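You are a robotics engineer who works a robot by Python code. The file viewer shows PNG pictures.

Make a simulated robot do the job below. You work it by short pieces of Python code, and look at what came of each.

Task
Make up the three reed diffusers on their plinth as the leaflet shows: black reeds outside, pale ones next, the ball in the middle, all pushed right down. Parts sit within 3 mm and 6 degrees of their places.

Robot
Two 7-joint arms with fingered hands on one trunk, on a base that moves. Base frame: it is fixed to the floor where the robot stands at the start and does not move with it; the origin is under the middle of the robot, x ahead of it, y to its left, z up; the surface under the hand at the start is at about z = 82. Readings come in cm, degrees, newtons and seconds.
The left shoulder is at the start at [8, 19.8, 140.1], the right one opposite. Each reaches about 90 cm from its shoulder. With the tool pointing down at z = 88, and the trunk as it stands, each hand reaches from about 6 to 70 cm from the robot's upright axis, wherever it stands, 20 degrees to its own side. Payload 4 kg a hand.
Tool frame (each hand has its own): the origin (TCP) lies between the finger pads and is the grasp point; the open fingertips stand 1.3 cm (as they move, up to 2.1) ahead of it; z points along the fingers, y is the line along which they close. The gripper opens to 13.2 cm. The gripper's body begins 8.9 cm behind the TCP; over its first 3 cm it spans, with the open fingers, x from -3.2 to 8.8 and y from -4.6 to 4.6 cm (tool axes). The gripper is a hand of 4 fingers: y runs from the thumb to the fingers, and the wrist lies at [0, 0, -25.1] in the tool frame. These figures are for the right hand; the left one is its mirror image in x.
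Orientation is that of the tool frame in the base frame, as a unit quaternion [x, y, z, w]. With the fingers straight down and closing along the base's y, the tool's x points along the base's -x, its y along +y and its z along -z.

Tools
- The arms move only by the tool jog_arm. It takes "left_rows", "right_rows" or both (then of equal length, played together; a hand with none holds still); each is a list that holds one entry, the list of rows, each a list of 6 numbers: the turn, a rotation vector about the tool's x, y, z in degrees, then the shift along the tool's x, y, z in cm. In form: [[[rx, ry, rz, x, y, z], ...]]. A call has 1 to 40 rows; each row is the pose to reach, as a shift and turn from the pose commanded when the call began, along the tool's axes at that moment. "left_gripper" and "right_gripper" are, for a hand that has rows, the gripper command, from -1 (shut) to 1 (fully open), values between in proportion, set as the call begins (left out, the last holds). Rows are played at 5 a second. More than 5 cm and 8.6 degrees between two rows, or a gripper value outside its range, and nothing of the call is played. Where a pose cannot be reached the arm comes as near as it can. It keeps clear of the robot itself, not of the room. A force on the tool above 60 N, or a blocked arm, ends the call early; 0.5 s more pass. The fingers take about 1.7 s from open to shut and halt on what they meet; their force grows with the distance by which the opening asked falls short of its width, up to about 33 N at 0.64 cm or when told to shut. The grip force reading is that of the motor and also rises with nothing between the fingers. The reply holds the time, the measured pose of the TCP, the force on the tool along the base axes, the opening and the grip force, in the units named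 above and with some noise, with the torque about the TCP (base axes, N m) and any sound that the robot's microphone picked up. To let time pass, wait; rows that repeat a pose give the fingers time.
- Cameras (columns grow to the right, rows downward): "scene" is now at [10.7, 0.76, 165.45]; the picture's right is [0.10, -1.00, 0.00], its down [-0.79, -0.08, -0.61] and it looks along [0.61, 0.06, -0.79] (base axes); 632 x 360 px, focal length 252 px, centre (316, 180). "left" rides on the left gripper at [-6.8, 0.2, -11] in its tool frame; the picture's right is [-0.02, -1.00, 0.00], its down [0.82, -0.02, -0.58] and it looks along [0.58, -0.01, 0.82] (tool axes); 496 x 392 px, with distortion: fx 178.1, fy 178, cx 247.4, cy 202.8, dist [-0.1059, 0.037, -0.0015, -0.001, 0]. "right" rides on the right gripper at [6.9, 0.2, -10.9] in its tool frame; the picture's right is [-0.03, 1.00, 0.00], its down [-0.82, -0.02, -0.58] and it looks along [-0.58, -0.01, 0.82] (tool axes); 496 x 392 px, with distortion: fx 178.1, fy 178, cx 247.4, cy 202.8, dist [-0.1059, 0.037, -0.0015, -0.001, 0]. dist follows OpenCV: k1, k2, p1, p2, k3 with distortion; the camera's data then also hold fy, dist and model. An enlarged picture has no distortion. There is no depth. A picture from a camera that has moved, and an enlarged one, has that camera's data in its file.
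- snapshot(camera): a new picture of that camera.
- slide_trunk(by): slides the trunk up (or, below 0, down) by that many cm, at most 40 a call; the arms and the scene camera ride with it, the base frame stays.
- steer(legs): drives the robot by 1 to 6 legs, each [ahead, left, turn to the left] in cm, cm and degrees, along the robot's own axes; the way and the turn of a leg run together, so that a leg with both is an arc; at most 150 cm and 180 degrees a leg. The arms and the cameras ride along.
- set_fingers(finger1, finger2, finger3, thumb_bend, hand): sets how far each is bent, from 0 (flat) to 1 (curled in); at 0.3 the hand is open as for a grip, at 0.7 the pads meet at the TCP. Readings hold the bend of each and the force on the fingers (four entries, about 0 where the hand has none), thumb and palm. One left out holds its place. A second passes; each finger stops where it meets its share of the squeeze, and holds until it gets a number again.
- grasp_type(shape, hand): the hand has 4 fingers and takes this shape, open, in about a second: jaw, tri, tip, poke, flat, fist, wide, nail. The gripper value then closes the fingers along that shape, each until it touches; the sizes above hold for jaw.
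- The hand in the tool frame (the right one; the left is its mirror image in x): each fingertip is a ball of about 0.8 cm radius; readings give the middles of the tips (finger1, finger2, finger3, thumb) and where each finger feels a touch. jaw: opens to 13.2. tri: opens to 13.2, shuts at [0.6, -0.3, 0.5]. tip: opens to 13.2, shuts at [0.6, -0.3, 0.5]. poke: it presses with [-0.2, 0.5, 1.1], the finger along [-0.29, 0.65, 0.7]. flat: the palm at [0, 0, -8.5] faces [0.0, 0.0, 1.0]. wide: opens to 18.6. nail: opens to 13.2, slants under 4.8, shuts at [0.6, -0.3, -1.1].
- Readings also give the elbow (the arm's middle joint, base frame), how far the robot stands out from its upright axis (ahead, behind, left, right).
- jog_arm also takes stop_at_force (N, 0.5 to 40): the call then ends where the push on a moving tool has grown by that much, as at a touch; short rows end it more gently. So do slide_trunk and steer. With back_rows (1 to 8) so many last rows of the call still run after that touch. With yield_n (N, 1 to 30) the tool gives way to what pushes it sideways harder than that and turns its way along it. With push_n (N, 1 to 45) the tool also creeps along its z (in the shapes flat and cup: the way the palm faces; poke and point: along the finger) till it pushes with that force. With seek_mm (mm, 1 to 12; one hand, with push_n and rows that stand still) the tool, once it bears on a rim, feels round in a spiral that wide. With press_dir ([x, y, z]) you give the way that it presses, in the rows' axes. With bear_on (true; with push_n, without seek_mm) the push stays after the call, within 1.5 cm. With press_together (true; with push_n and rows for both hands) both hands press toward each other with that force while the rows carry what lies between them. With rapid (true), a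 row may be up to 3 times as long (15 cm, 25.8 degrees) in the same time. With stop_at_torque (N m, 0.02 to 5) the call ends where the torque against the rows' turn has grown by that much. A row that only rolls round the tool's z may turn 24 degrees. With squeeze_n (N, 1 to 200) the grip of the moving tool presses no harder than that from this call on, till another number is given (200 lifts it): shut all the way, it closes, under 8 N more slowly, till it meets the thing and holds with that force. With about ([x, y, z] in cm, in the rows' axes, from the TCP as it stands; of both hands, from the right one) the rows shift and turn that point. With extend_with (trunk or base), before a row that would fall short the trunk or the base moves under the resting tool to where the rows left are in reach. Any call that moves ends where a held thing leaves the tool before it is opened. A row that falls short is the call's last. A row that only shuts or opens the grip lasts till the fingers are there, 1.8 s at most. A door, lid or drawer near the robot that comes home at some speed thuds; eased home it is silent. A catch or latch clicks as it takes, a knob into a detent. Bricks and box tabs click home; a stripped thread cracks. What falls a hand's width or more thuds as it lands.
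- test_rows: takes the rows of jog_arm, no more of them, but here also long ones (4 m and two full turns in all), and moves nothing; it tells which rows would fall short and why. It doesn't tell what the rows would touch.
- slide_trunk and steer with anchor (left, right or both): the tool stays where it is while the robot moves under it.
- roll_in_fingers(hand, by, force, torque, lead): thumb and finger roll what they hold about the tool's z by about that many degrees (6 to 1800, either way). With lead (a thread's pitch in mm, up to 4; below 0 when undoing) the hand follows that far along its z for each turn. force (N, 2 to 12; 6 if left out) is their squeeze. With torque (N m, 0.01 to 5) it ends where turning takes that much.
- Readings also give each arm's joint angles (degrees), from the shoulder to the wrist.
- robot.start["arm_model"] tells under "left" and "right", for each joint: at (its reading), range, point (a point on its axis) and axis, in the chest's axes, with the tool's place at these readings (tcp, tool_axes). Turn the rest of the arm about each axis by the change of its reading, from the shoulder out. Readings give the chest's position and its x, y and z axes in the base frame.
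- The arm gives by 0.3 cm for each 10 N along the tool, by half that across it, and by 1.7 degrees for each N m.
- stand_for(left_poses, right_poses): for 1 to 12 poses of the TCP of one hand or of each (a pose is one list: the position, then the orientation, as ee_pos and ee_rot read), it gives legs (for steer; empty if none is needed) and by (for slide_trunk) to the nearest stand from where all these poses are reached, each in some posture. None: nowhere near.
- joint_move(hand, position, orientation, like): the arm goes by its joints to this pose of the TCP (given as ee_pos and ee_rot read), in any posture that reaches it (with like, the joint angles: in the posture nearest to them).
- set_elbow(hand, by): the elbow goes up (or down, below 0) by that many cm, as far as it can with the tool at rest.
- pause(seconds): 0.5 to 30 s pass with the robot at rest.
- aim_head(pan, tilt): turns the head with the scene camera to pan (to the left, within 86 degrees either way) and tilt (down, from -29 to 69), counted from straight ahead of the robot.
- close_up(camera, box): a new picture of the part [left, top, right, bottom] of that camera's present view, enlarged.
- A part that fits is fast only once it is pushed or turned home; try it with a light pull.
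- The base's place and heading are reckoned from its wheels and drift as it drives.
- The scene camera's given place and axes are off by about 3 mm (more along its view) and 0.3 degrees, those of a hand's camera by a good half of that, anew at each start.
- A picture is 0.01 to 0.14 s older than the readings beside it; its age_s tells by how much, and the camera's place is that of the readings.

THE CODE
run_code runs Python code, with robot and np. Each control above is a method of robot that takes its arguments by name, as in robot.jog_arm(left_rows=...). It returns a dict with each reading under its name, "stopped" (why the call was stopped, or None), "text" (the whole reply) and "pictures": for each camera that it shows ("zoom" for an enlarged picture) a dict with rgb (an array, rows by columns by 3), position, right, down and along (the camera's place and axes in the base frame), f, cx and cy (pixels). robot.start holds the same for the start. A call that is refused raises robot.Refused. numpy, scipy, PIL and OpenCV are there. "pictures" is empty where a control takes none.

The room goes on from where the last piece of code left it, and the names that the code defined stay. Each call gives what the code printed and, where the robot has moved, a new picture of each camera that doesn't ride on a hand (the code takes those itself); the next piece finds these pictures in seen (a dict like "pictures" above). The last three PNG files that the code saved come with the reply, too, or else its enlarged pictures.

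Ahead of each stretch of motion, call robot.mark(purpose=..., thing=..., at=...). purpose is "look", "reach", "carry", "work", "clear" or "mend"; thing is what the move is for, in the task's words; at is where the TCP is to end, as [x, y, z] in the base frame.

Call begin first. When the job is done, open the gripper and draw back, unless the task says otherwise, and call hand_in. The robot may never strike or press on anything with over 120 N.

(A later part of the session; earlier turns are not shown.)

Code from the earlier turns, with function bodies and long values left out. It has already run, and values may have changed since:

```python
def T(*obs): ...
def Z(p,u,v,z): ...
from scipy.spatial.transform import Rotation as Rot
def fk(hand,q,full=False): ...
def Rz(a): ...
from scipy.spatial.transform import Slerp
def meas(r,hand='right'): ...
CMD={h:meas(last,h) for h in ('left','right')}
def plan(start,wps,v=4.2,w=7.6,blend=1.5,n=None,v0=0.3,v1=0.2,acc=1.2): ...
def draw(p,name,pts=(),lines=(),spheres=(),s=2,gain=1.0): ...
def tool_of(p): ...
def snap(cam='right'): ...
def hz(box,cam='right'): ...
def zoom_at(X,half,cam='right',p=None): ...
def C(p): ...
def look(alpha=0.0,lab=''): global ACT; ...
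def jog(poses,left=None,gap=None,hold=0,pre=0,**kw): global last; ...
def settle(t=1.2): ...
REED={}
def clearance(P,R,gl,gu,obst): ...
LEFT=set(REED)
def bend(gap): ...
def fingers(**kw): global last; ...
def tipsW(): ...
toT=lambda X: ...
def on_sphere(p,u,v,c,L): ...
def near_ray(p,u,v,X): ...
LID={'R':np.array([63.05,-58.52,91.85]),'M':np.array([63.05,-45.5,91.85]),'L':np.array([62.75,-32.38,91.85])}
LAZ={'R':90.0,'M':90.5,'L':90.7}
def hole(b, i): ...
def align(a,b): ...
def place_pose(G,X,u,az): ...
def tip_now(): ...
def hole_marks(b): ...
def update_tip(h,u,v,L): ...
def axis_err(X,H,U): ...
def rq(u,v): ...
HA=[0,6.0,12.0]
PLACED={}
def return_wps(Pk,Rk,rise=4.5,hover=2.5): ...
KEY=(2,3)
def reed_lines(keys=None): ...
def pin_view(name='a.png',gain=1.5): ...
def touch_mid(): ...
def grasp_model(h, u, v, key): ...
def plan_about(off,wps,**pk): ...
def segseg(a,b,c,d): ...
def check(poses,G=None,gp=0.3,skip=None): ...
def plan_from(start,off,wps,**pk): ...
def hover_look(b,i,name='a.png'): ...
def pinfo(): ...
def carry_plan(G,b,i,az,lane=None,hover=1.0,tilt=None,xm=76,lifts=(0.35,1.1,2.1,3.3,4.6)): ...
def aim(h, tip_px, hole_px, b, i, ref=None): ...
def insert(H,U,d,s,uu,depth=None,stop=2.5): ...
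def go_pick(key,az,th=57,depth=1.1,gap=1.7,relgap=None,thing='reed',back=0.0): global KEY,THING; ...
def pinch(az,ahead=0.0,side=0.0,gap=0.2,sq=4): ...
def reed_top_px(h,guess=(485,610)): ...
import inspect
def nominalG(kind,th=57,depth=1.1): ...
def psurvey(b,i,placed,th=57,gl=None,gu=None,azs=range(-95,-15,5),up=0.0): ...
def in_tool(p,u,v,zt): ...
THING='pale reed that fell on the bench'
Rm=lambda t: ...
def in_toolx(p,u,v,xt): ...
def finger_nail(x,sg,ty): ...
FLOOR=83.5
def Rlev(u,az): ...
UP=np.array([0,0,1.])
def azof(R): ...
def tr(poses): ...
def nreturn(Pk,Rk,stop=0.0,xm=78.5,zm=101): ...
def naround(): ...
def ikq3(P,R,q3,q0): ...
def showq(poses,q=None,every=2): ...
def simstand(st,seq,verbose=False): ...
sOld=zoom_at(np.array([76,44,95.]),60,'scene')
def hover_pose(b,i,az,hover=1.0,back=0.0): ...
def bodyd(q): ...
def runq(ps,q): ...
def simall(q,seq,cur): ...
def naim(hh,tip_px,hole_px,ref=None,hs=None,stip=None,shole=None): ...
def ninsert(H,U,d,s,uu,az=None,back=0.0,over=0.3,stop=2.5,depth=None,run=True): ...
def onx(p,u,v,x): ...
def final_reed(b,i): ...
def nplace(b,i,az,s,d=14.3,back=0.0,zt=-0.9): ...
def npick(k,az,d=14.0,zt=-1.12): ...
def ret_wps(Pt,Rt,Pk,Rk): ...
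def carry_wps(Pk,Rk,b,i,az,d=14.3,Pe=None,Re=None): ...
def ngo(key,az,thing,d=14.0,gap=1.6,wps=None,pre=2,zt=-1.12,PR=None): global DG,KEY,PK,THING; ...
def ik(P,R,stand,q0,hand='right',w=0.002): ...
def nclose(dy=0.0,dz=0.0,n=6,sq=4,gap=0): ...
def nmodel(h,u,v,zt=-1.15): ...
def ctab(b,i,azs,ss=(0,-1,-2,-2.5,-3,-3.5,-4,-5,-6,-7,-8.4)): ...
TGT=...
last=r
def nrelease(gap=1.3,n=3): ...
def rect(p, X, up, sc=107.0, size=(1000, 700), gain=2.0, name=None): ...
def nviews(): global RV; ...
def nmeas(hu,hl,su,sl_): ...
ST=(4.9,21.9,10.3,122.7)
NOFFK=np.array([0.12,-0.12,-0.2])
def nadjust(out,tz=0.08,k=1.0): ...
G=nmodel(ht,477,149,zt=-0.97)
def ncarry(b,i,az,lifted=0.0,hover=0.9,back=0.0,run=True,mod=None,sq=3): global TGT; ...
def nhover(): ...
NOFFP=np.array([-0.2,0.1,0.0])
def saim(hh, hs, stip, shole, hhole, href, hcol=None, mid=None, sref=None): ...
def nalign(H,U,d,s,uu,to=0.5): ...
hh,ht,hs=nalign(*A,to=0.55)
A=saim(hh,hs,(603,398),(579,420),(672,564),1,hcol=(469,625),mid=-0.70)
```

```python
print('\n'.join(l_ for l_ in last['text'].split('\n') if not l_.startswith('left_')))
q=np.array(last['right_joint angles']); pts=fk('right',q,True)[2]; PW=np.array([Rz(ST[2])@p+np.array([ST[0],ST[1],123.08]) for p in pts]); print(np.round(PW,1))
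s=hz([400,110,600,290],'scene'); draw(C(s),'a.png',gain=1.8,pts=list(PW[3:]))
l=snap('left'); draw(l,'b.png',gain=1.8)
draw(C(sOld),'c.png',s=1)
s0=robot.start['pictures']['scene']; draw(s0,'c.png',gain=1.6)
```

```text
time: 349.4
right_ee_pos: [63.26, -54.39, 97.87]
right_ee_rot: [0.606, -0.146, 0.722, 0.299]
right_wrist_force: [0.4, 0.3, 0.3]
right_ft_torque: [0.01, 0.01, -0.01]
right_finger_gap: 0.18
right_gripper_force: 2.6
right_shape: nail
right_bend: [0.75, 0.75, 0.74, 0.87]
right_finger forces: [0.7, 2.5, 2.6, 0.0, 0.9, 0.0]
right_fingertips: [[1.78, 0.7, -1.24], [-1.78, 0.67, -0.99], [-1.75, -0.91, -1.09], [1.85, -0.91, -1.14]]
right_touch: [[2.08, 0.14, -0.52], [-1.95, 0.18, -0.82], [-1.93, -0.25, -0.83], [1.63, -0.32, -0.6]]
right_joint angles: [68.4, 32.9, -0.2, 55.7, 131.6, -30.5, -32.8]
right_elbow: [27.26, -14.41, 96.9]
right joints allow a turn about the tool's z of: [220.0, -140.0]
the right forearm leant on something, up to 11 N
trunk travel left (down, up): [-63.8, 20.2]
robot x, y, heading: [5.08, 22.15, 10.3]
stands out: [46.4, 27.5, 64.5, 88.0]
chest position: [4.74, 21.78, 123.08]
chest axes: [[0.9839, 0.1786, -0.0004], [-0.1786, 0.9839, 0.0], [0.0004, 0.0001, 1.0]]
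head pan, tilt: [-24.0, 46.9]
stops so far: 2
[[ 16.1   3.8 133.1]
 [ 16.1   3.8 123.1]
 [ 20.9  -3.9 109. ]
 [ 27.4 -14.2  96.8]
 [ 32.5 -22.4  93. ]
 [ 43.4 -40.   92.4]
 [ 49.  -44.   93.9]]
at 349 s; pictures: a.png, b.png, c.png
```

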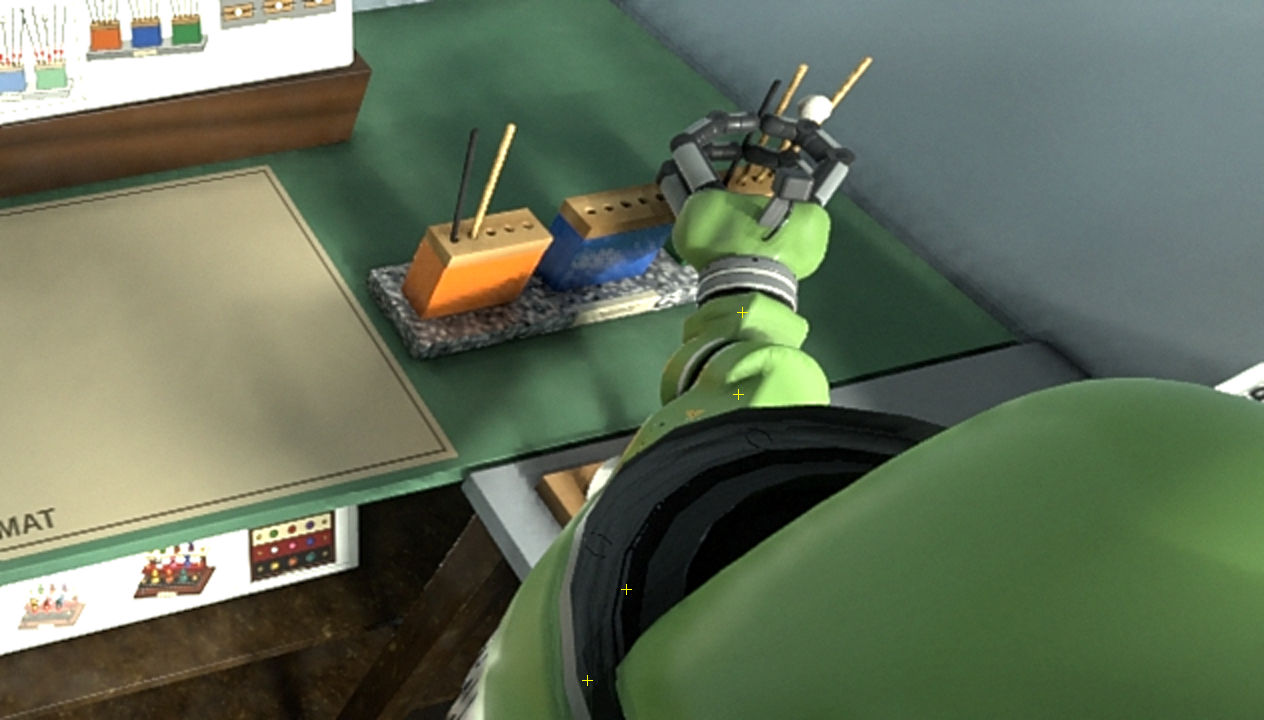

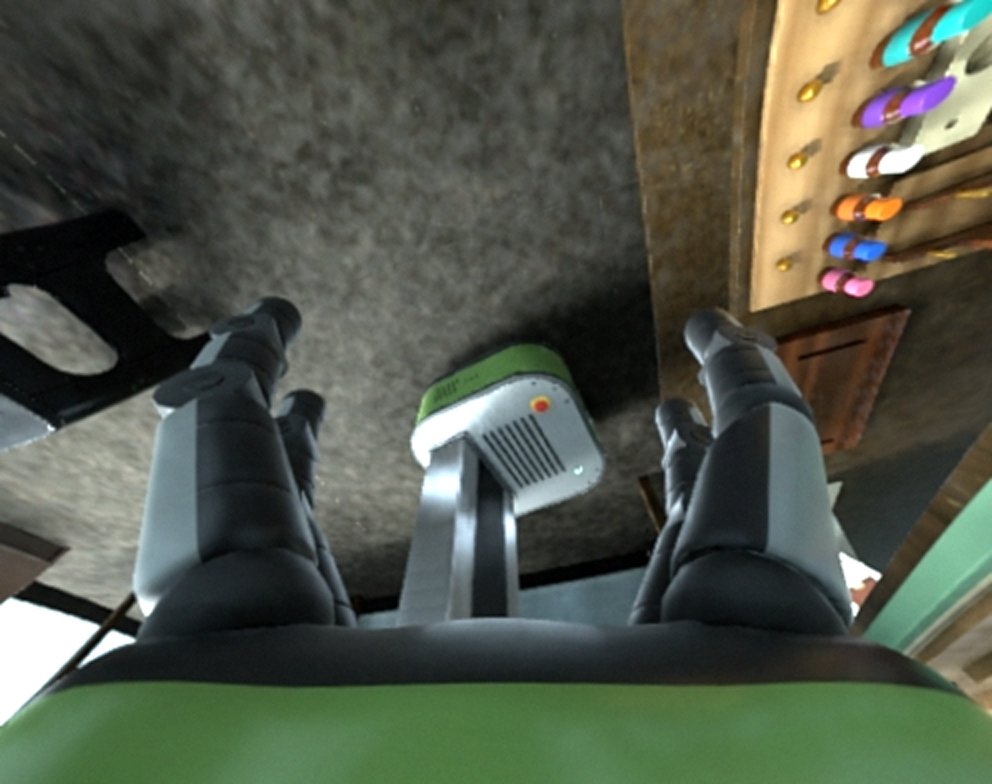

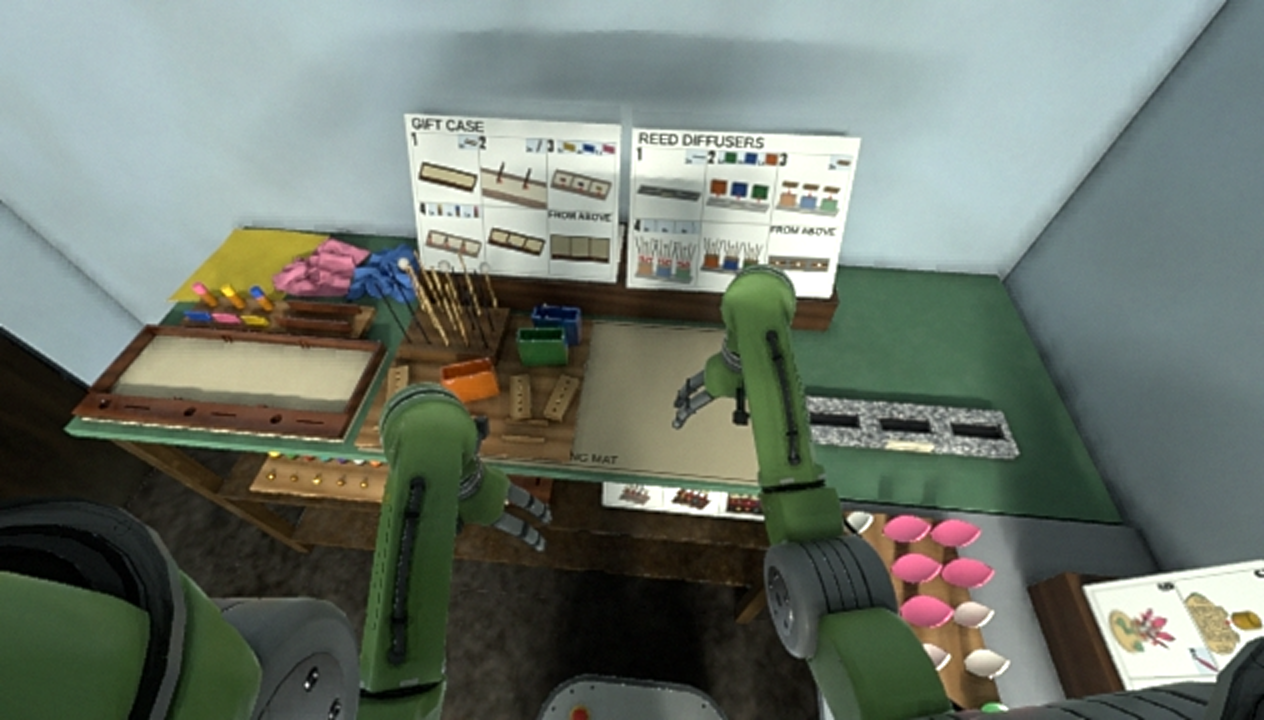

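```python
Pt,Rt=CMD['right']; H,U=hole('R',2); b,i,az=TGT; PLACED[(b,i)]=final_reed(b,i)
R1=Rot.from_rotvec(Rt[:,1]*np.radians(-6)).as_matrix()@Rt; R2=Rot.from_rotvec(Rt[:,1]*np.radians(-12)).as_matrix()@Rt
poses=[(Pt+U*0.8,Rt),(Pt+U*2.0-Rt[:,2]*0.3,R1),(Pt+U*3.0-Rt[:,2]*1.5,R2),(Pt+U*3.6-Rt[:,2]*2.8,R2)]
for P,R in poses: print(np.round(P,1),np.round(P-25.1*R[:,2],1))
c=check(poses,None,1.6)
if c[0]>0 and c[2]:
    robot.mark(purpose='clear',thing='black reed',at=poses[-1][0].tolist())
    r=jog(poses,gap=1.6,pre=2); settle(); look(0,'up')
    h=hz([160,70,400,260]); draw(C(h),'b.png',gain=1.5,pts=[PLACED[k]['top'] for k in PLACED if k[0]=='R']); hR2=h
    s=hz([400,170,560,290],'scene'); draw(C(s),'a.png',gain=1.8)
```

```text
[ 63.5 -54.4  98.2] [ 43.7 -40.   92.8]
[ 63.3 -54.   99.3] [ 43.4 -39.   96.4]
[ 62.4 -53.1 100. ] [ 42.6 -37.7  99.8]
[ 61.3 -52.2 100.3] [ 41.5 -36.8 100.1]
4 rows; hand (np.float64(0.13), 0, "(('R', 1), 'up1_0')") reed (9,) every row is in reach
t 351.9 rows 6 pos [ 61.13 -52.14 100.41] F [-0.1, -0.5, 0.7] gap 1.49 fing [0.1, 0.0, 0.0, 0.0, 0.1, 0.0] q [68, 8, 37, 57, 68, -26, 29] chest 123.05 
['the right forearm leant on something, up to 11 N', 'stops so far: 2']
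actual [ 61.18 -51.98 100.38] minus cmd [-0.15  0.24  0.07] [ 0.12 -0.15 -0.25]
at 352 s; pictures: scene, b.png, a.png
```

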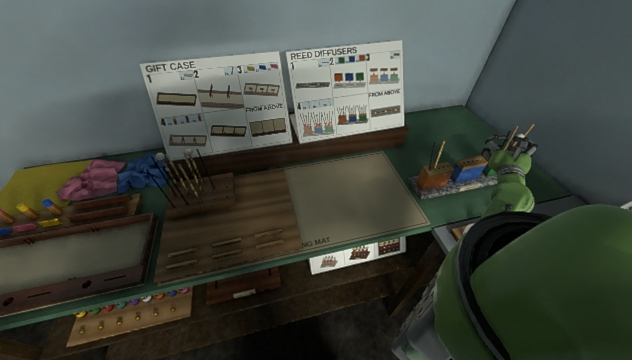

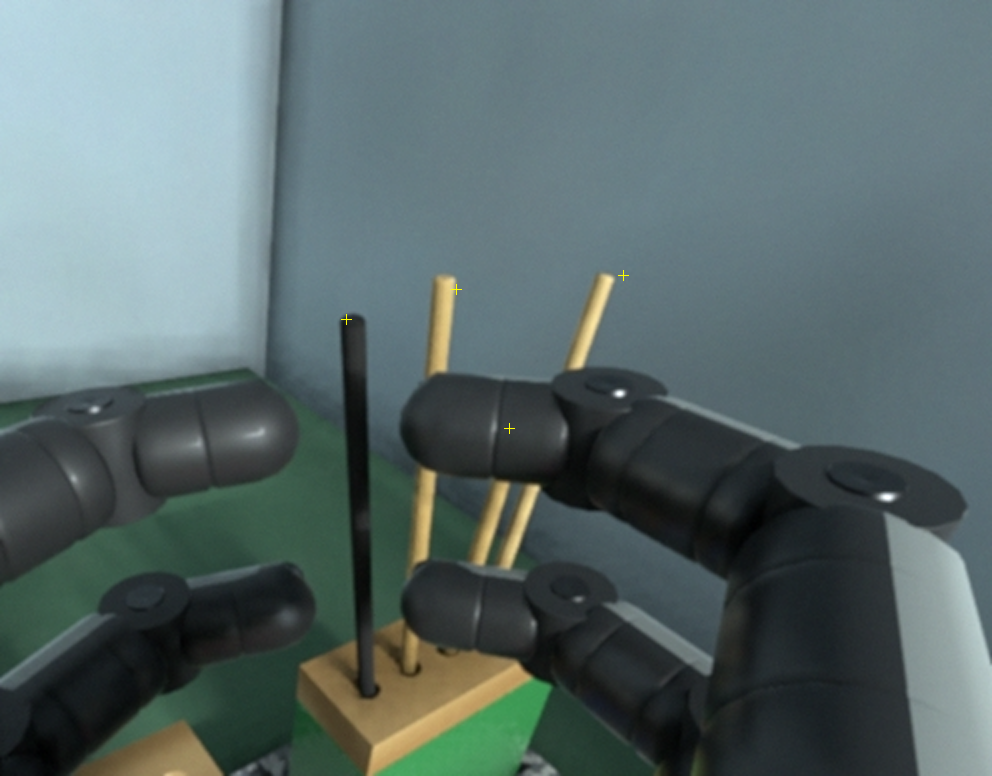

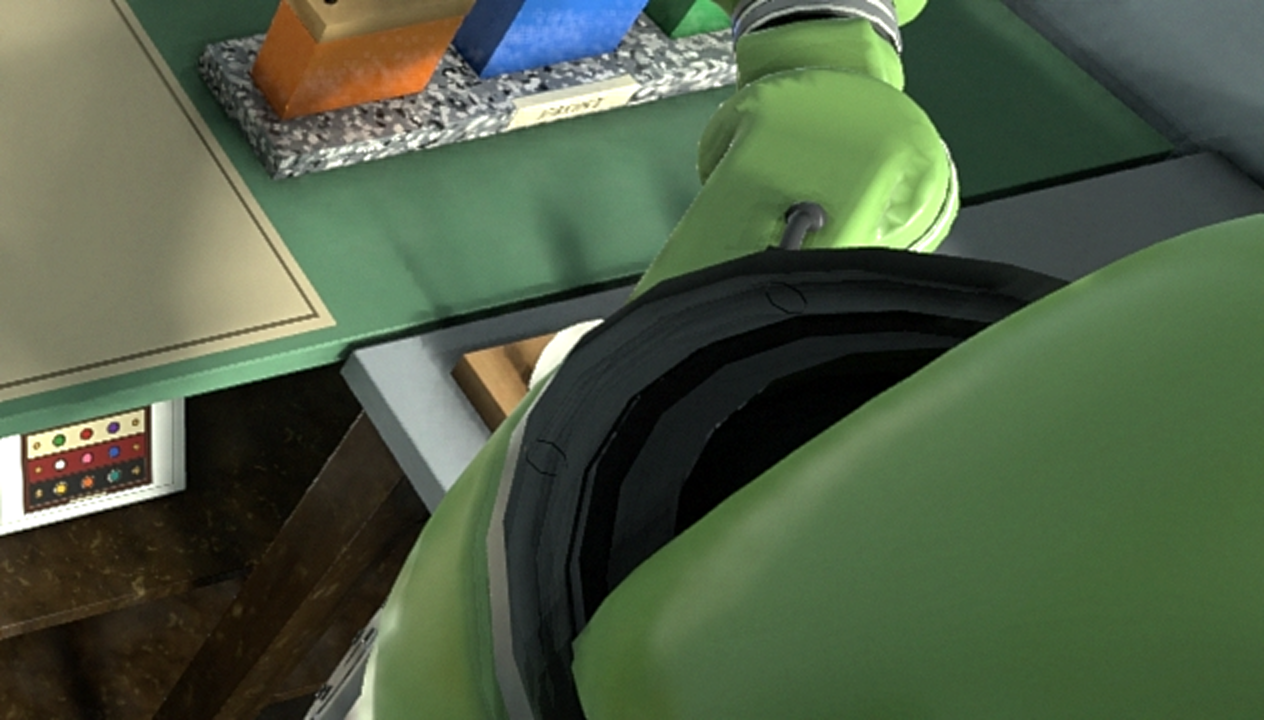

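```python
def lowarm(Q):
    z=[]
    for q in Q:
        pts=fk('right',q,True)[2]; W=np.array([Rz(ST[2])@p+np.array([ST[0],ST[1],ST[3]]) for p in pts[3:]]); m=[w[2] for w in W if w[1]<-17]
        z.append(min(m) if m else 199)
    return np.array(z)
ST=(4.85,21.85,10.3,123.0); STAND=ST
def ret_wps(Pt,Rt,Pk,Rk,back=2.0):
    a0=azof(Rt); a1=azof(Rk); hd=np.array([np.cos(np.radians(a0)),np.sin(np.radians(a0)),0]); wps=[(Pt-hd*back,Rt)] if back else []
    z=max(Pt[2],100.5); P1=Pt-hd*(4.5+back); P1[0]=min(P1[0],58.8); P1[2]=z
    wps+=[(P1,Rlev(UP,0.85*a0)),(np.array([59.5,-24.5,100.5]),Rlev(UP,2))]
    return wps+[(np.array([72,-15,100.]),Rlev(UP,10)),(np.array([77,3,99.]),Rlev(UP,0.6*a1)),(Pk-Rk[:,2]*7,Rk),(Pk-Rk[:,2]*2.5,Rk),(Pk,Rk)]
def ngo(key,az,thing,d=13.8,gap=1.4,pre=0,zt=-1.14,PR=None,back=2.0,run=True):
    global KEY,THING,PK,DG
    Pk,Rk=npick(key,az,d,zt) if PR is None else PR; w=ret_wps(*CMD['right'],Pk-NOFFK,Rk,back)
    poses=plan(CMD['right'],w[:-1],blend=1.0,v=4.4,v1=1.0,w=7.0); poses+=plan(poses[-1],w[-1:],v=1.1,v0=1.0,acc=0.5)
    c0=check(poses,None,gap,key); Q,e,bd=runq(poses,np.array(last['right_joint angles'])); print('body',round(bd,1),'err',round(e,2),'low',round(lowarm(Q).min(),1),np.round(Q[-1]).astype(int))
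    if not (c0[0]>0.05 and c0[2]) or len(poses)+pre+1>40 or bd<7.3 or lowarm(Q).min()<95 or not run: print('NOT RUN',[round(float(bodyd(q)),1) for q in Q]); return None
    KEY=key; THING=thing; PK=(Pk,Rk); DG=d
    robot.mark(purpose='reach',thing=thing,at=Pk.tolist())
    r=jog(poses,gap=gap,pre=pre,hold=1)
    if r['stopped']: return None
    settle(); look(0,'around'); Pm=0.5*(ACT[0]+meas(last)[0]); print('target in tool',Rk.T@(Pk-Pm),'act-cmd',Pm-CMD['right'][0])
    return nviews()
sK=zoom_at(np.array([76,46,96.]),48,'scene'); draw(C(sK),'b.png',gain=1.8,pts=[REED[k]['top'] for k in LEFT]+[REED[k]['base'] for k in LEFT])
```

```text
at 352 s; pictures: b.png
```

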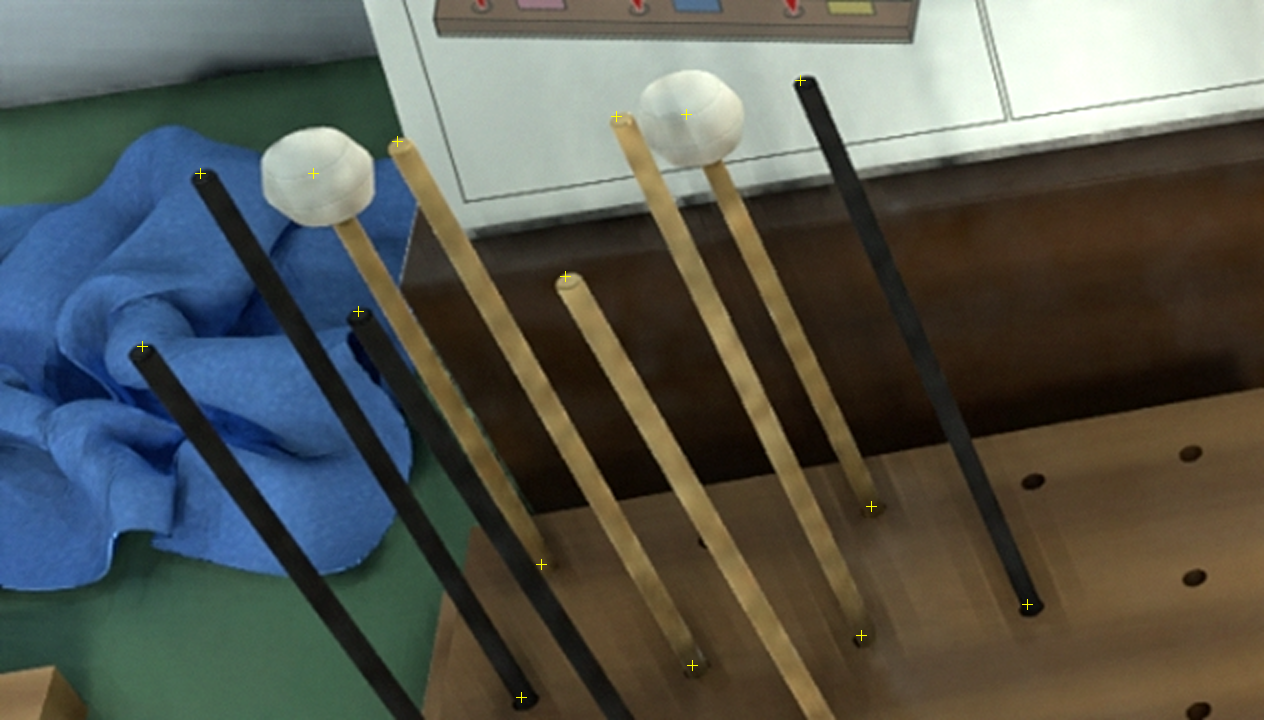

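```python
NOFFK=np.array([0.0,0.0,0.0])
res=ngo((1,3),57,'black reed',gap=1.7,back=0.0)
s=hz([410,190,550,290],'scene'); draw(C(s),'b.png',gain=1.8,s=1)
```

```text
31 rows; hand (np.float64(0.17), 10, "(('L', 2), 'lo1_1')") reed (9,) every row is in reach
body 12.2 err 0.0 low 95.2 [ -9  16  29  51  93 -45  24]
t 359.3 rows 32 pos [76.75 41.27 96.55] F [-0.4, -0.3, 0.1] gap 1.63 fing [0.0, 0.1, 0.0, 0.1, 0.1, 0.0] q [-9, 16, 29, 52, 91, -44, 24] chest 123.08 
['stops so far: 2']
actual [76.79 41.14 96.45] minus cmd [-0.01  0.02 -0.13] [-0.25 -0.06 -0.38]
target in tool [ 0.08  0.07 -0.06] act-cmd [-0.03  0.09 -0.08]
at 359 s; pictures: scene, a.png, c.png, b.png
```

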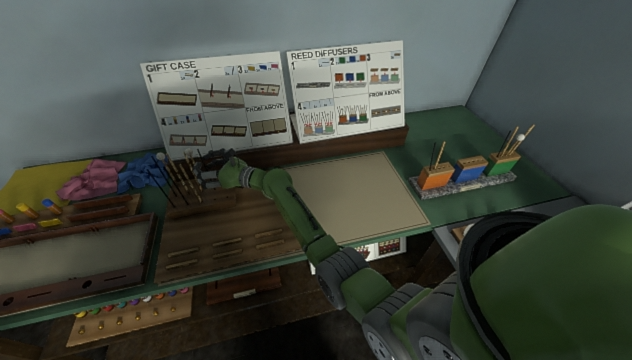

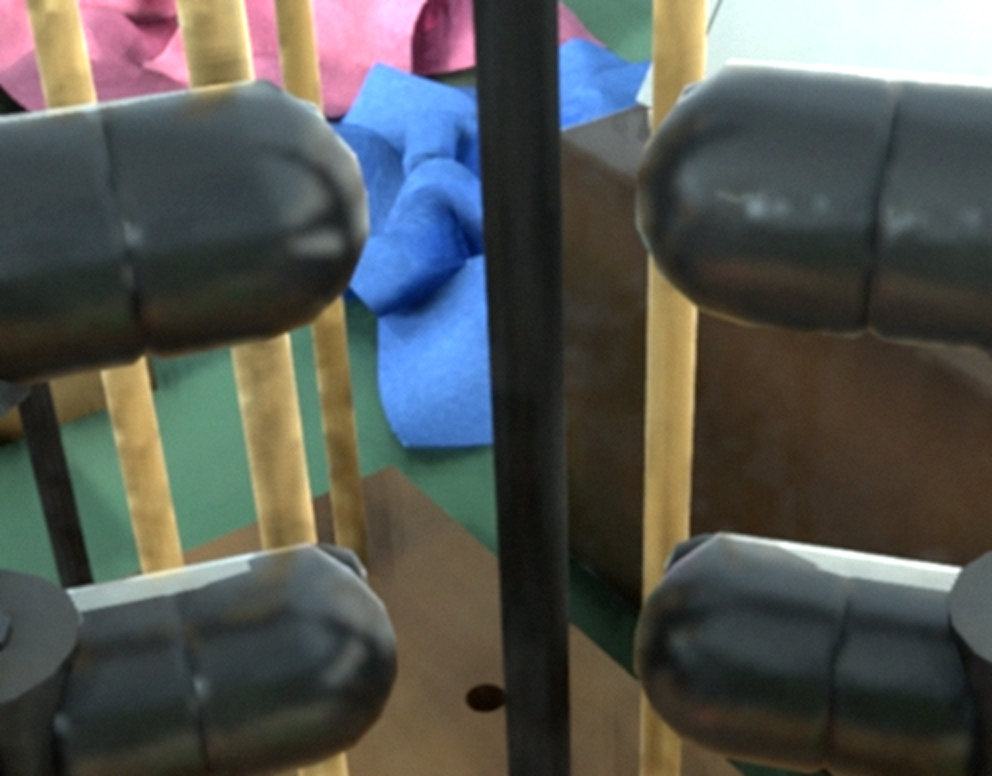

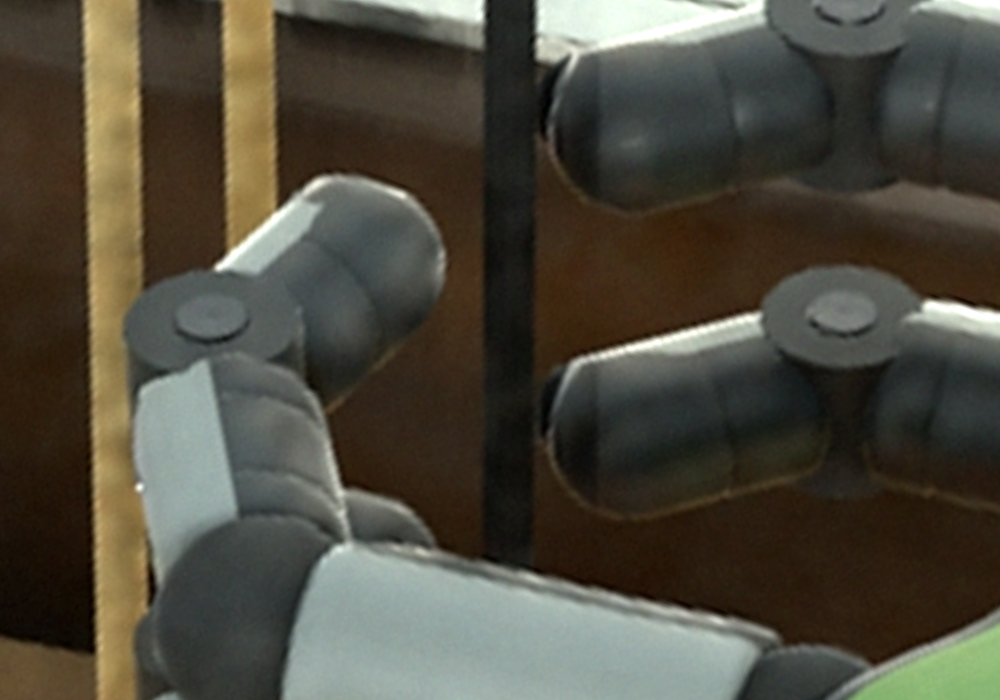

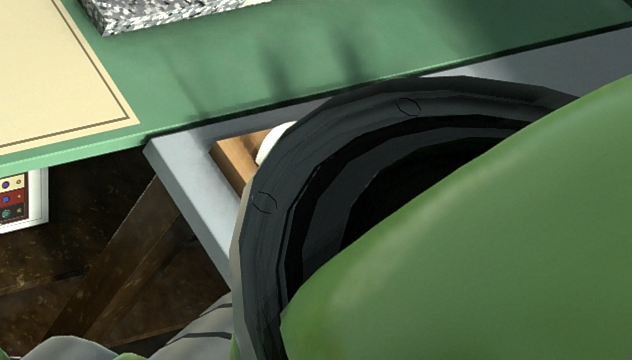

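```python
out=nmeas((368,637,522.5),(397,636,537.5),(445,549,510),(443,548,508.5)); m=out.mean(0)
ht=nclose(m[0],m[1]-0.04)
```

```text
dy,dz upper/lower [[0.12, -0.04], [0.16, 0.01]] cy,cz 0.77 -0.63
t 360.6 rows 6 pos [76.89 41.09 96.5 ] F [-0.2, -0.2, 0.8] gap 0.32 fing [2.5, 2.8, 3.1, 0.0, 2.3, 0.0] q [-9, 16, 28, 52, 92, -44, 24] chest 123.08 
['stops so far: 2']
tips [1.89, 0.86, -1.22] [1.88, -0.92, -1.04] ff [2.5, 2.8, 3.1, 0.0, 2.3, 0.0] grip 4.1 gap 0.32 ['right_touch: [[1.81, 0.15, -1.16], [-1.79, 0.22, -1.15], [-1.75, -0.36, -1.16], [1.99, -0.3, -1.11]]']
actual [76.8  41.07 96.53] minus cmd [-0.09  0.08 -0.05] [-0.28 -0.03 -0.38]
at 361 s; pictures: scene, a.png, c.png, b.png
```

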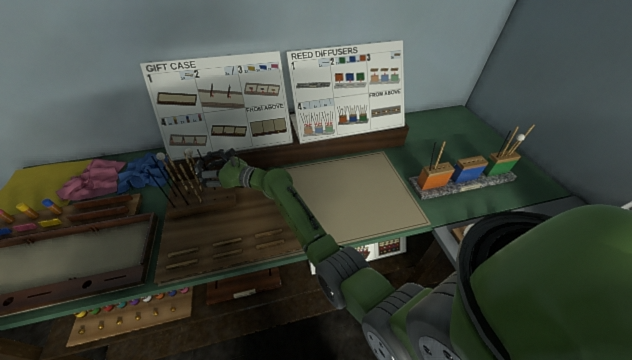

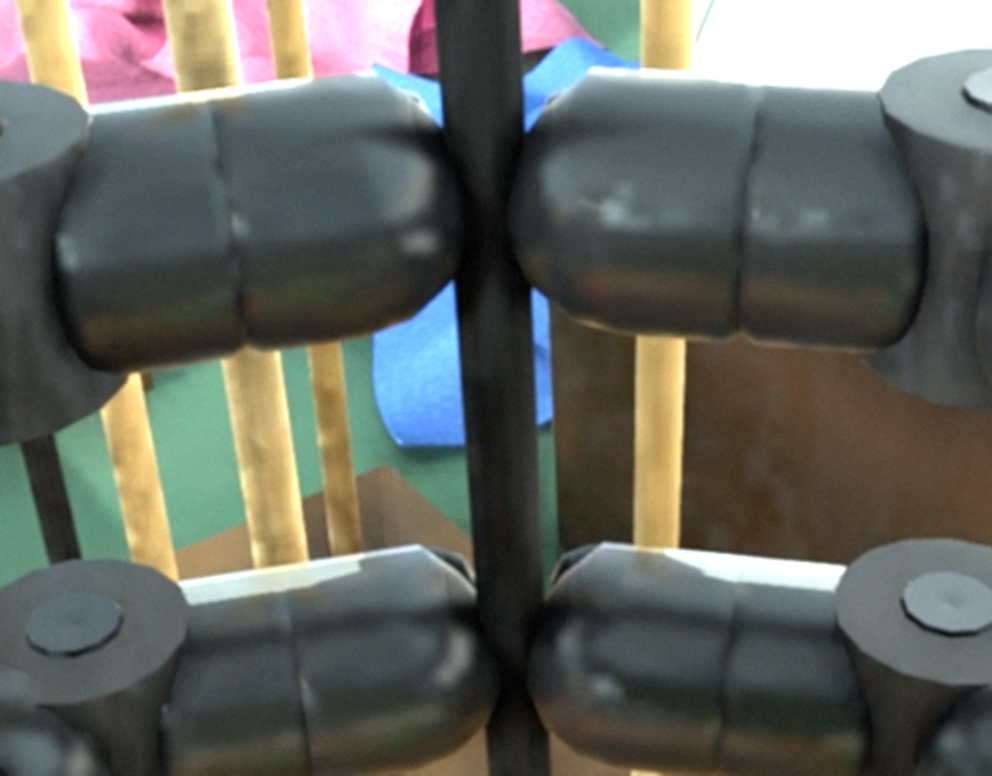

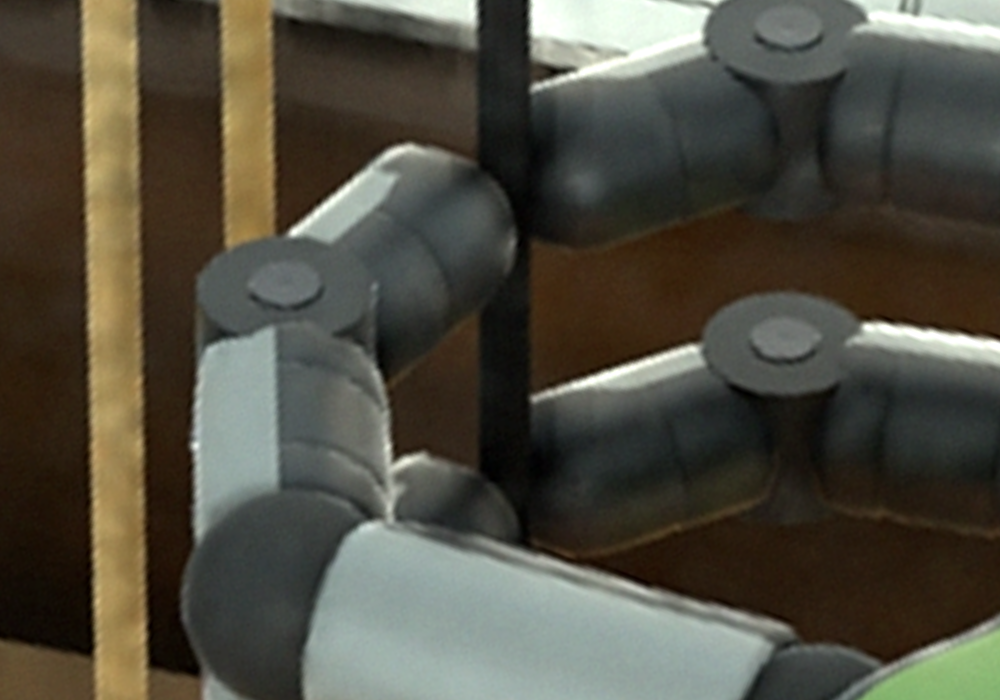

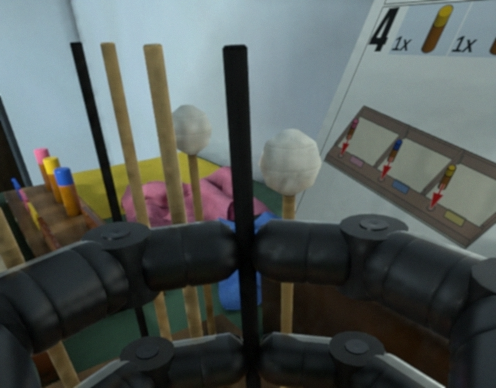

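```python
G=nmodel(ht,470,92,zt=-1.12)
hsR=zoom_at(np.array([62.8,-55,98.]),38,'scene'); draw(C(hsR),'c.png',gain=1.5,pts=[PLACED[k]['top'] for k in PLACED if k[0]=='R']+[hole('M',j)[0] for j in (-2,-1,0)])
```

```text
top [ 6.23 -0.19 -1.12] tip [-13.77   0.    -1.12]
at 361 s; pictures: c.png
```

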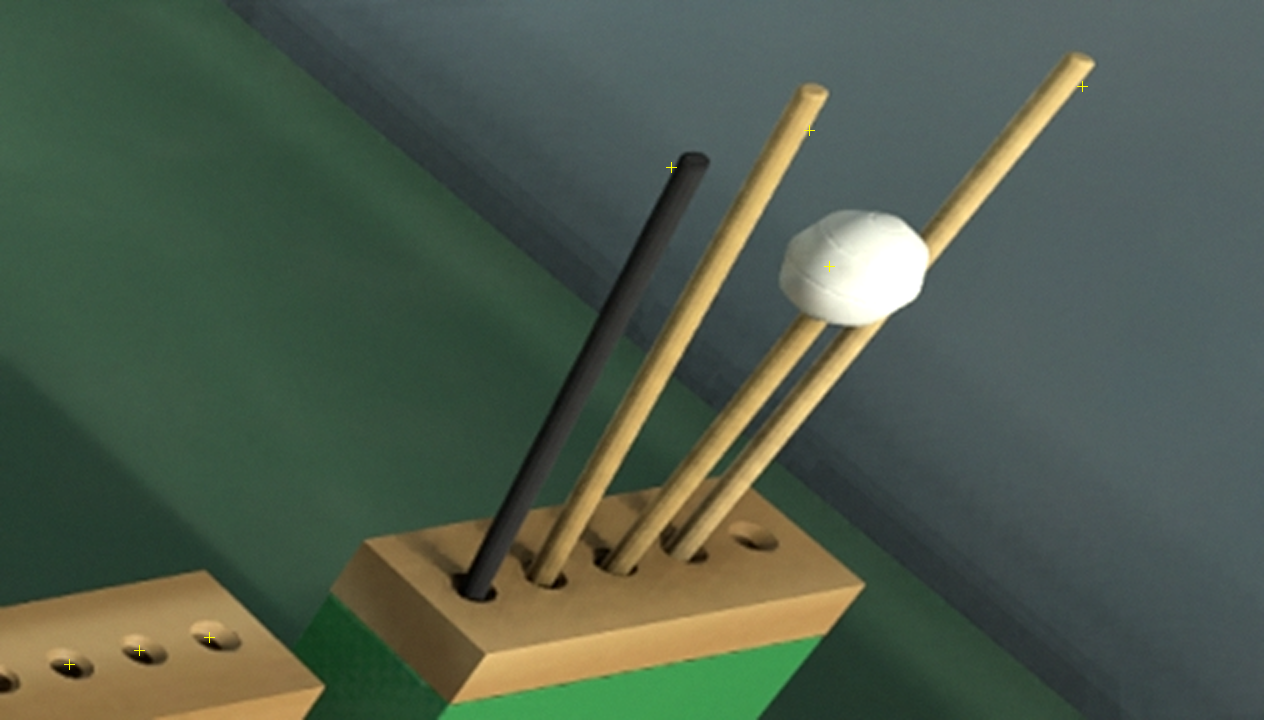

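```python
def shifted(p,dv):
    q=dict(C(p)); q['position']=q['position']+dv; return q
Sh=Z(C(hsR),474,587,91.85); Hh=Z(C(hR2),369,691,91.85); print(Sh,Hh,hole('R',2)[0])
qs=shifted(hsR,hole('R',2)[0]+[0,0.14,0]-Sh); qh=shifted(hR2,hole('R',2)[0]+[0,0.14,0]-Hh)
for k,ps,ph in ((2,(693,160),(353,319)),(1,(812,91),(445,279)),(-1,(1078,60),(605,277))):
    X,e=T((qs,*ps),(qh,*ph)); H_=hole('R',k)[0]; v=X-H_; print(k,X,e,'len',round(np.linalg.norm(v),2),'lean',np.round(np.degrees(np.arctan(v[:2]/v[2])),1))
    for z in ((103.05,) if k==2 else (103.35,)): print('   at z',Z(qs,*ps,z))
print('M lid',Z(qs,215,636,91.85),Z(qs,143,650,91.85),Z(qs,71,664,91.85))
```

```text
[ 62.96 -55.38  91.85] [ 62.71 -54.95  91.85] [ 62.8  -55.15  91.85]
2 [ 62.64 -52.58 103.08] [0.02 0.02] len 11.52 lean [-0.8 12.9]
   at z [ 62.68 -52.66 103.05]
1 [ 63.69 -55.94 103.35] [0.05 0.05] len 11.57 lean [4.4 4.3]
   at z [ 63.69 -56.01 103.35]
-1 [ 63.72 -62.24 103.06] [0.07 0.07] len 11.45 lean [  4.7 -10.8]
   at z [ 63.36 -61.76 103.35]
M lid [ 62.75 -48.76  91.85] [ 62.73 -47.04  91.85] [ 62.71 -45.33  91.85]
at 361 s; pictures: none, as the robot has not moved
```

```python
LID['M']=np.array([62.72,-45.36,91.85])
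PLACED[('R',2)]['top']=np.array([62.65,-52.6,103.07]); PLACED[('R',1)]['top']=np.array([63.69,-55.97,103.35]); PLACED[('R',-1)]['top']=np.array([63.45,-61.9,103.3])
ctab('M',-2,(-35,-42,-48,-55),ss=(0,-0.5,-1,-2,-3,-3.5,-4,-4.5,-5,-6,-8.4))
for az in (-42,-48):
    ps=ncarry('M',-2,az,run=False); ps+=plan(ps[-1],[nplace('M',-2,az,-8.4,13.8)],v=1); Q,e,bd=runq(ps,np.array(last['right_joint angles'])); print(az,round(bd,1),e,lowarm(Q).min()); print(np.round(Q[-16::2]).astype(int))
```

```text
-35 [-0.19, -0.15, 0.01, 0.35, 0.09, -0.16, -0.18, -0.02, 0.15, 0.48, 1.29]
   -42 [-0.07, -0.04, 0.15, 0.51, 0.19, -0.05, -0.06, 0.11, 0.29, 0.66, 1.52]
   -48 [0.02, 0.05, 0.24, 0.62, 0.26, 0.04, 0.03, 0.2, 0.39, 0.77, 1.69]
   -55 [0.13, 0.16, 0.34, 0.73, 0.35, 0.15, 0.14, 0.3, 0.49, 0.89, 1.84]
33 rows; hand (np.float64(0.29), 32, "(('R', 2), 'up1_0')") reed (np.float64(0.96), 32, "('R', 2)") every row is in reach
body 15.4 err 0.0 [ 64  10  52  49  32 -37  87]
NOT RUN
-42 15.4 0.00041657978449278295 96.56697352584456
[[ 60  17  50  46  42 -40  81]
 [ 62  13  53  46  29 -38  91]
 [ 64  11  53  48  31 -37  88]
 [ 64  10  52  49  32 -36  86]
 [ 64   8  50  50  32 -33  85]
 [ 63   7  49  50  33 -31  83]
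 [ 63   6  47  51  34 -29  80]
 [ 63   5  45  51  35 -26  78]]
33 rows; hand (np.float64(0.35), 32, "(('R', 2), 'up1_0')") reed (np.float64(0.96), 32, "('R', 2)") every row is in reach
body 15.4 err 0.0 [ 61   9  54  49  14 -36 102]
NOT RUN
-48 15.4 0.0004885600207947279 98.36805362871382
[[ 58  15  52  46  27 -38  93]
 [ 59  13  54  47  13 -38 105]
 [ 61  10  54  48  14 -36 103]
 [ 61   9  53  49  14 -35 102]
 [ 61   7  52  49  13 -32 101]
 [ 60   6  51  50  12 -30 101]
 [ 60   5  50  50  11 -27 100]
 [ 60   4  48  50  10 -24 100]]
at 361 s; pictures: scene
```

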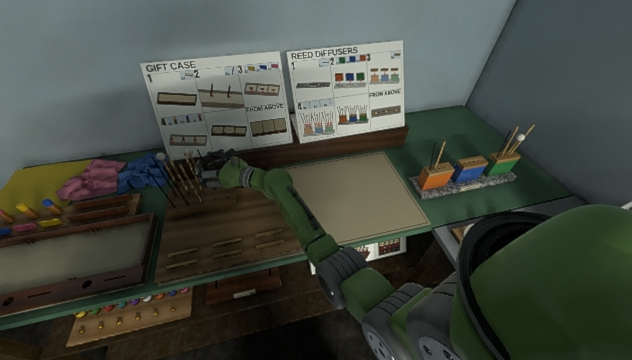

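```python
def Udev(b,i,dev):
    H,U=hole(b,i); e=Rz(LAZ[b])@np.array([1.,0,0]); a=np.radians(HA[abs(i)]-dev)*np.sign(i); return e*np.sin(a)+UP*np.cos(a)
def nplace2(b,i,az,s,dev):
    H,U=hole(b,i); Ub=Udev(b,i,dev); R=Rlev(Ub,az); Hm=H-U*0.8; return Hm+Ub*(0.8+s)-R@np.array([G['tip'][0],0,G['mid']]),R
def ctab(b,i,azs,ss=(0.9,0,-0.5,-1,-2,-3,-3.5,-4,-4.5,-5,-6,-8.4),dev=0):
    for z_ in azs: print('  ',z_,dev,[float(clearance(*nplace2(b,i,z_,s,dev),0.25,0.25,PLACED)[0]) for s in ss])
ctab('M',-2,(-36,-42,-48),dev=2.5)
```

```text
-36 2.5 [0.66, 0.24, 0.24, 0.38, 0.69, 0.48, 0.27, 0.23, 0.35, 0.51, 0.81, 1.54]
   -42 2.5 [0.77, 0.38, 0.38, 0.53, 0.85, 0.6, 0.41, 0.37, 0.49, 0.66, 0.98, 1.76]
   -48 2.5 [0.87, 0.51, 0.51, 0.65, 0.99, 0.71, 0.53, 0.49, 0.61, 0.78, 1.13, 1.95]
at 361 s; pictures: none, as the robot has not moved
```

```python
DEV=0.0
def holeD(b,i):
    H,U=hole(b,i); Ub=Udev(b,i,DEV); return H-U*0.8+Ub*0.8,Ub
def hover_pose(b,i,az,hover=1.0,back=0.0):
    H,Ub=holeD(b,i); uT=(G['top']-G['tip'])/G['L']; R0=Rlev(Ub,az); R=align(R0@uT,Ub)@R0
    return H+Ub*hover-R@G['tip']-NOFFP,R
def naim(hh,tip_px,hole_px,ref=None,mid=None):
    b,i,az=TGT; ref=i if ref is None else ref; H0,U=holeD(b,i); e=Rz(LAZ[b])@np.array([1.,0,0])
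    Pa,Ra=tool_of(hh); m=np.array([0,-0.1,G['mid'] if mid is None else mid]); L0=np.linalg.norm(G['tip']-np.array([0,G['tip'][1],G['mid']]))
    tipT=in_toolx(hh,*tip_px,G['tip'][0]); tipT=in_toolx(hh,*tip_px,-np.sqrt(L0**2-(tipT[2]-m[2])**2)); X=Pa+Ra@tipT
    Hc=Z(C(hh),*hole_px,91.85)-e*1.72*ref; H=Hc+(H0-LID[b]); d,s=axis_err(X,H,U)
    ax=(m-tipT)/np.linalg.norm(m-tipT); G.update(tip=tipT,top=tipT+ax*G['L'],mid=m[2]); uu=Ra@ax
    print('lid',Hc,'tip in tool',tipT,'corr',d,'tool',Ra.T@d,'height',round(s,2),'angle off',np.degrees(np.cross(uu,U))); return H,U,d,s,uu
_src=inspect.getsource(saim).replace("H0,U=hole(b,i)","H0,U=holeD(b,i)").replace("H=Hc+e*np.sign(i)*HS[abs(i)]","H=Hc+(H0-LID[b])"); exec(_src)
def ninsert(H,U,d,s,uu,az=None,over=0.0,stop=2.5,depth=None,run=True,turn=(0.8,4.8),straight=(5.0,7.0),zmin=95.5):
    b,i,az0=TGT
    Pt,Rt=CMD['right']; T0=Pt+Rt@G['tip']; T1=T0+d; Hm=T1-U*(s+0.8); U0=hole(b,i)[1]
    Rn=align(uu,U)@Rt; sl=Slerp([0,1],Rot.from_matrix([Rt,Rn])); daz=0 if az is None else az-azof(Rn)
    full=(H[2]-FLOOR)/U0[2]+over if depth is None else depth
    xs=[s-0.15]
    while xs[-1]>-full:
        x=xs[-1]; step=0.3 if x>-0.5 else (0.5 if x>-full+0.9 else 0.3); xs.append(max(x-step,-full))
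    poses=[]
    if np.linalg.norm(d)>0.12 or np.linalg.norm(np.cross(uu,U))>0.01:
        R=sl(0.5).as_matrix(); poses.append((T0+d*0.6-R@G['tip'],R))
    poses.append((T1-U*0.03-Rn@G['tip'],Rn))
    for x in xs:
        f=np.clip((-x-turn[0])/(turn[1]-turn[0]),0,1); g=np.clip((-x-straight[0])/(straight[1]-straight[0]),0,1); Ub=U*(1-g)+U0*g; Ub/=np.linalg.norm(Ub)
        R=align(U,Ub)@Rot.from_rotvec(U*np.radians(daz*f)).as_matrix()@Rn; poses.append((Hm+Ub*(0.8+x)-R@G['tip'],R))
    Q,e,bd=runq(poses,np.array(last['right_joint angles'])); lo=lowarm(Q)
    if lo.min()<zmin: n=int(np.argmax(lo<zmin)); poses=poses[:n]; print('cut at depth',round(float(H[2]-(poses[-1][0]+poses[-1][1]@G['tip'])[2]),1))
    c=check(poses,None,0.25); print('body',round(bd,1),'err',round(e,2),'low',round(lo[:len(poses)].min(),1))
    if not run or not c[2] or c[0]<-0.02: print('NOT RUN'); return
    robot.mark(purpose='work',thing=THING,at=poses[-1][0].tolist())
    r=jog(poses,stop_at_force=stop); settle(); look(0,'down'); print('tip now',tip_now(),'top',ACT[0]+ACT[1]@G['top']); pinfo()
    ht=hz([205,70,285,232]); draw(C(ht),'b.png',gain=1.6,pts=[ACT[0]+ACT[1]@G['top']],s=1)
    h=snap(); draw(C(h),'a.png',gain=1.3); return ht
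DEV=2.5; NOFFP=np.array([-0.15,0.1,0.05])
res=ncarry('M',-2,-40,hover=0.9,sq=4)
```

```text
33 rows; hand (np.float64(0.58), 32, "(('R', 2), 'up1_0')") reed (np.float64(1.48), 32, "('R', 2)") every row is in reach
body 15.4 err 0.0 [ 64   9  51  51  38 -36  80]
t 368.5 rows 34 pos [ 63.66 -51.72 106.22] F [-0.2, -1.1, 0.2] gap 0.26 fing [1.8, 2.8, 3.0, 0.0, 1.8, 0.0] q [65, 8, 54, 50, 38, -35, 79] chest 123.03 
['stops so far: 2']
tips [1.89, 0.86, -1.22] [1.93, -1.03, -1.09] ff [1.8, 2.8, 3.0, 0.0, 1.8, 0.0] grip 4.0 gap 0.26 ['right_touch: [[1.79, 0.2, -1.1], [-1.94, 0.32, -0.96], [-1.83, -0.27, -1.11], [1.88, -0.28, -1.03]]']
actual [ 63.49 -51.8  106.2 ] minus cmd [-0.28  0.06  0.04] [-0.16  0.07 -0.2 ]
at 368 s; pictures: scene, a.png, b.png, c.png
```

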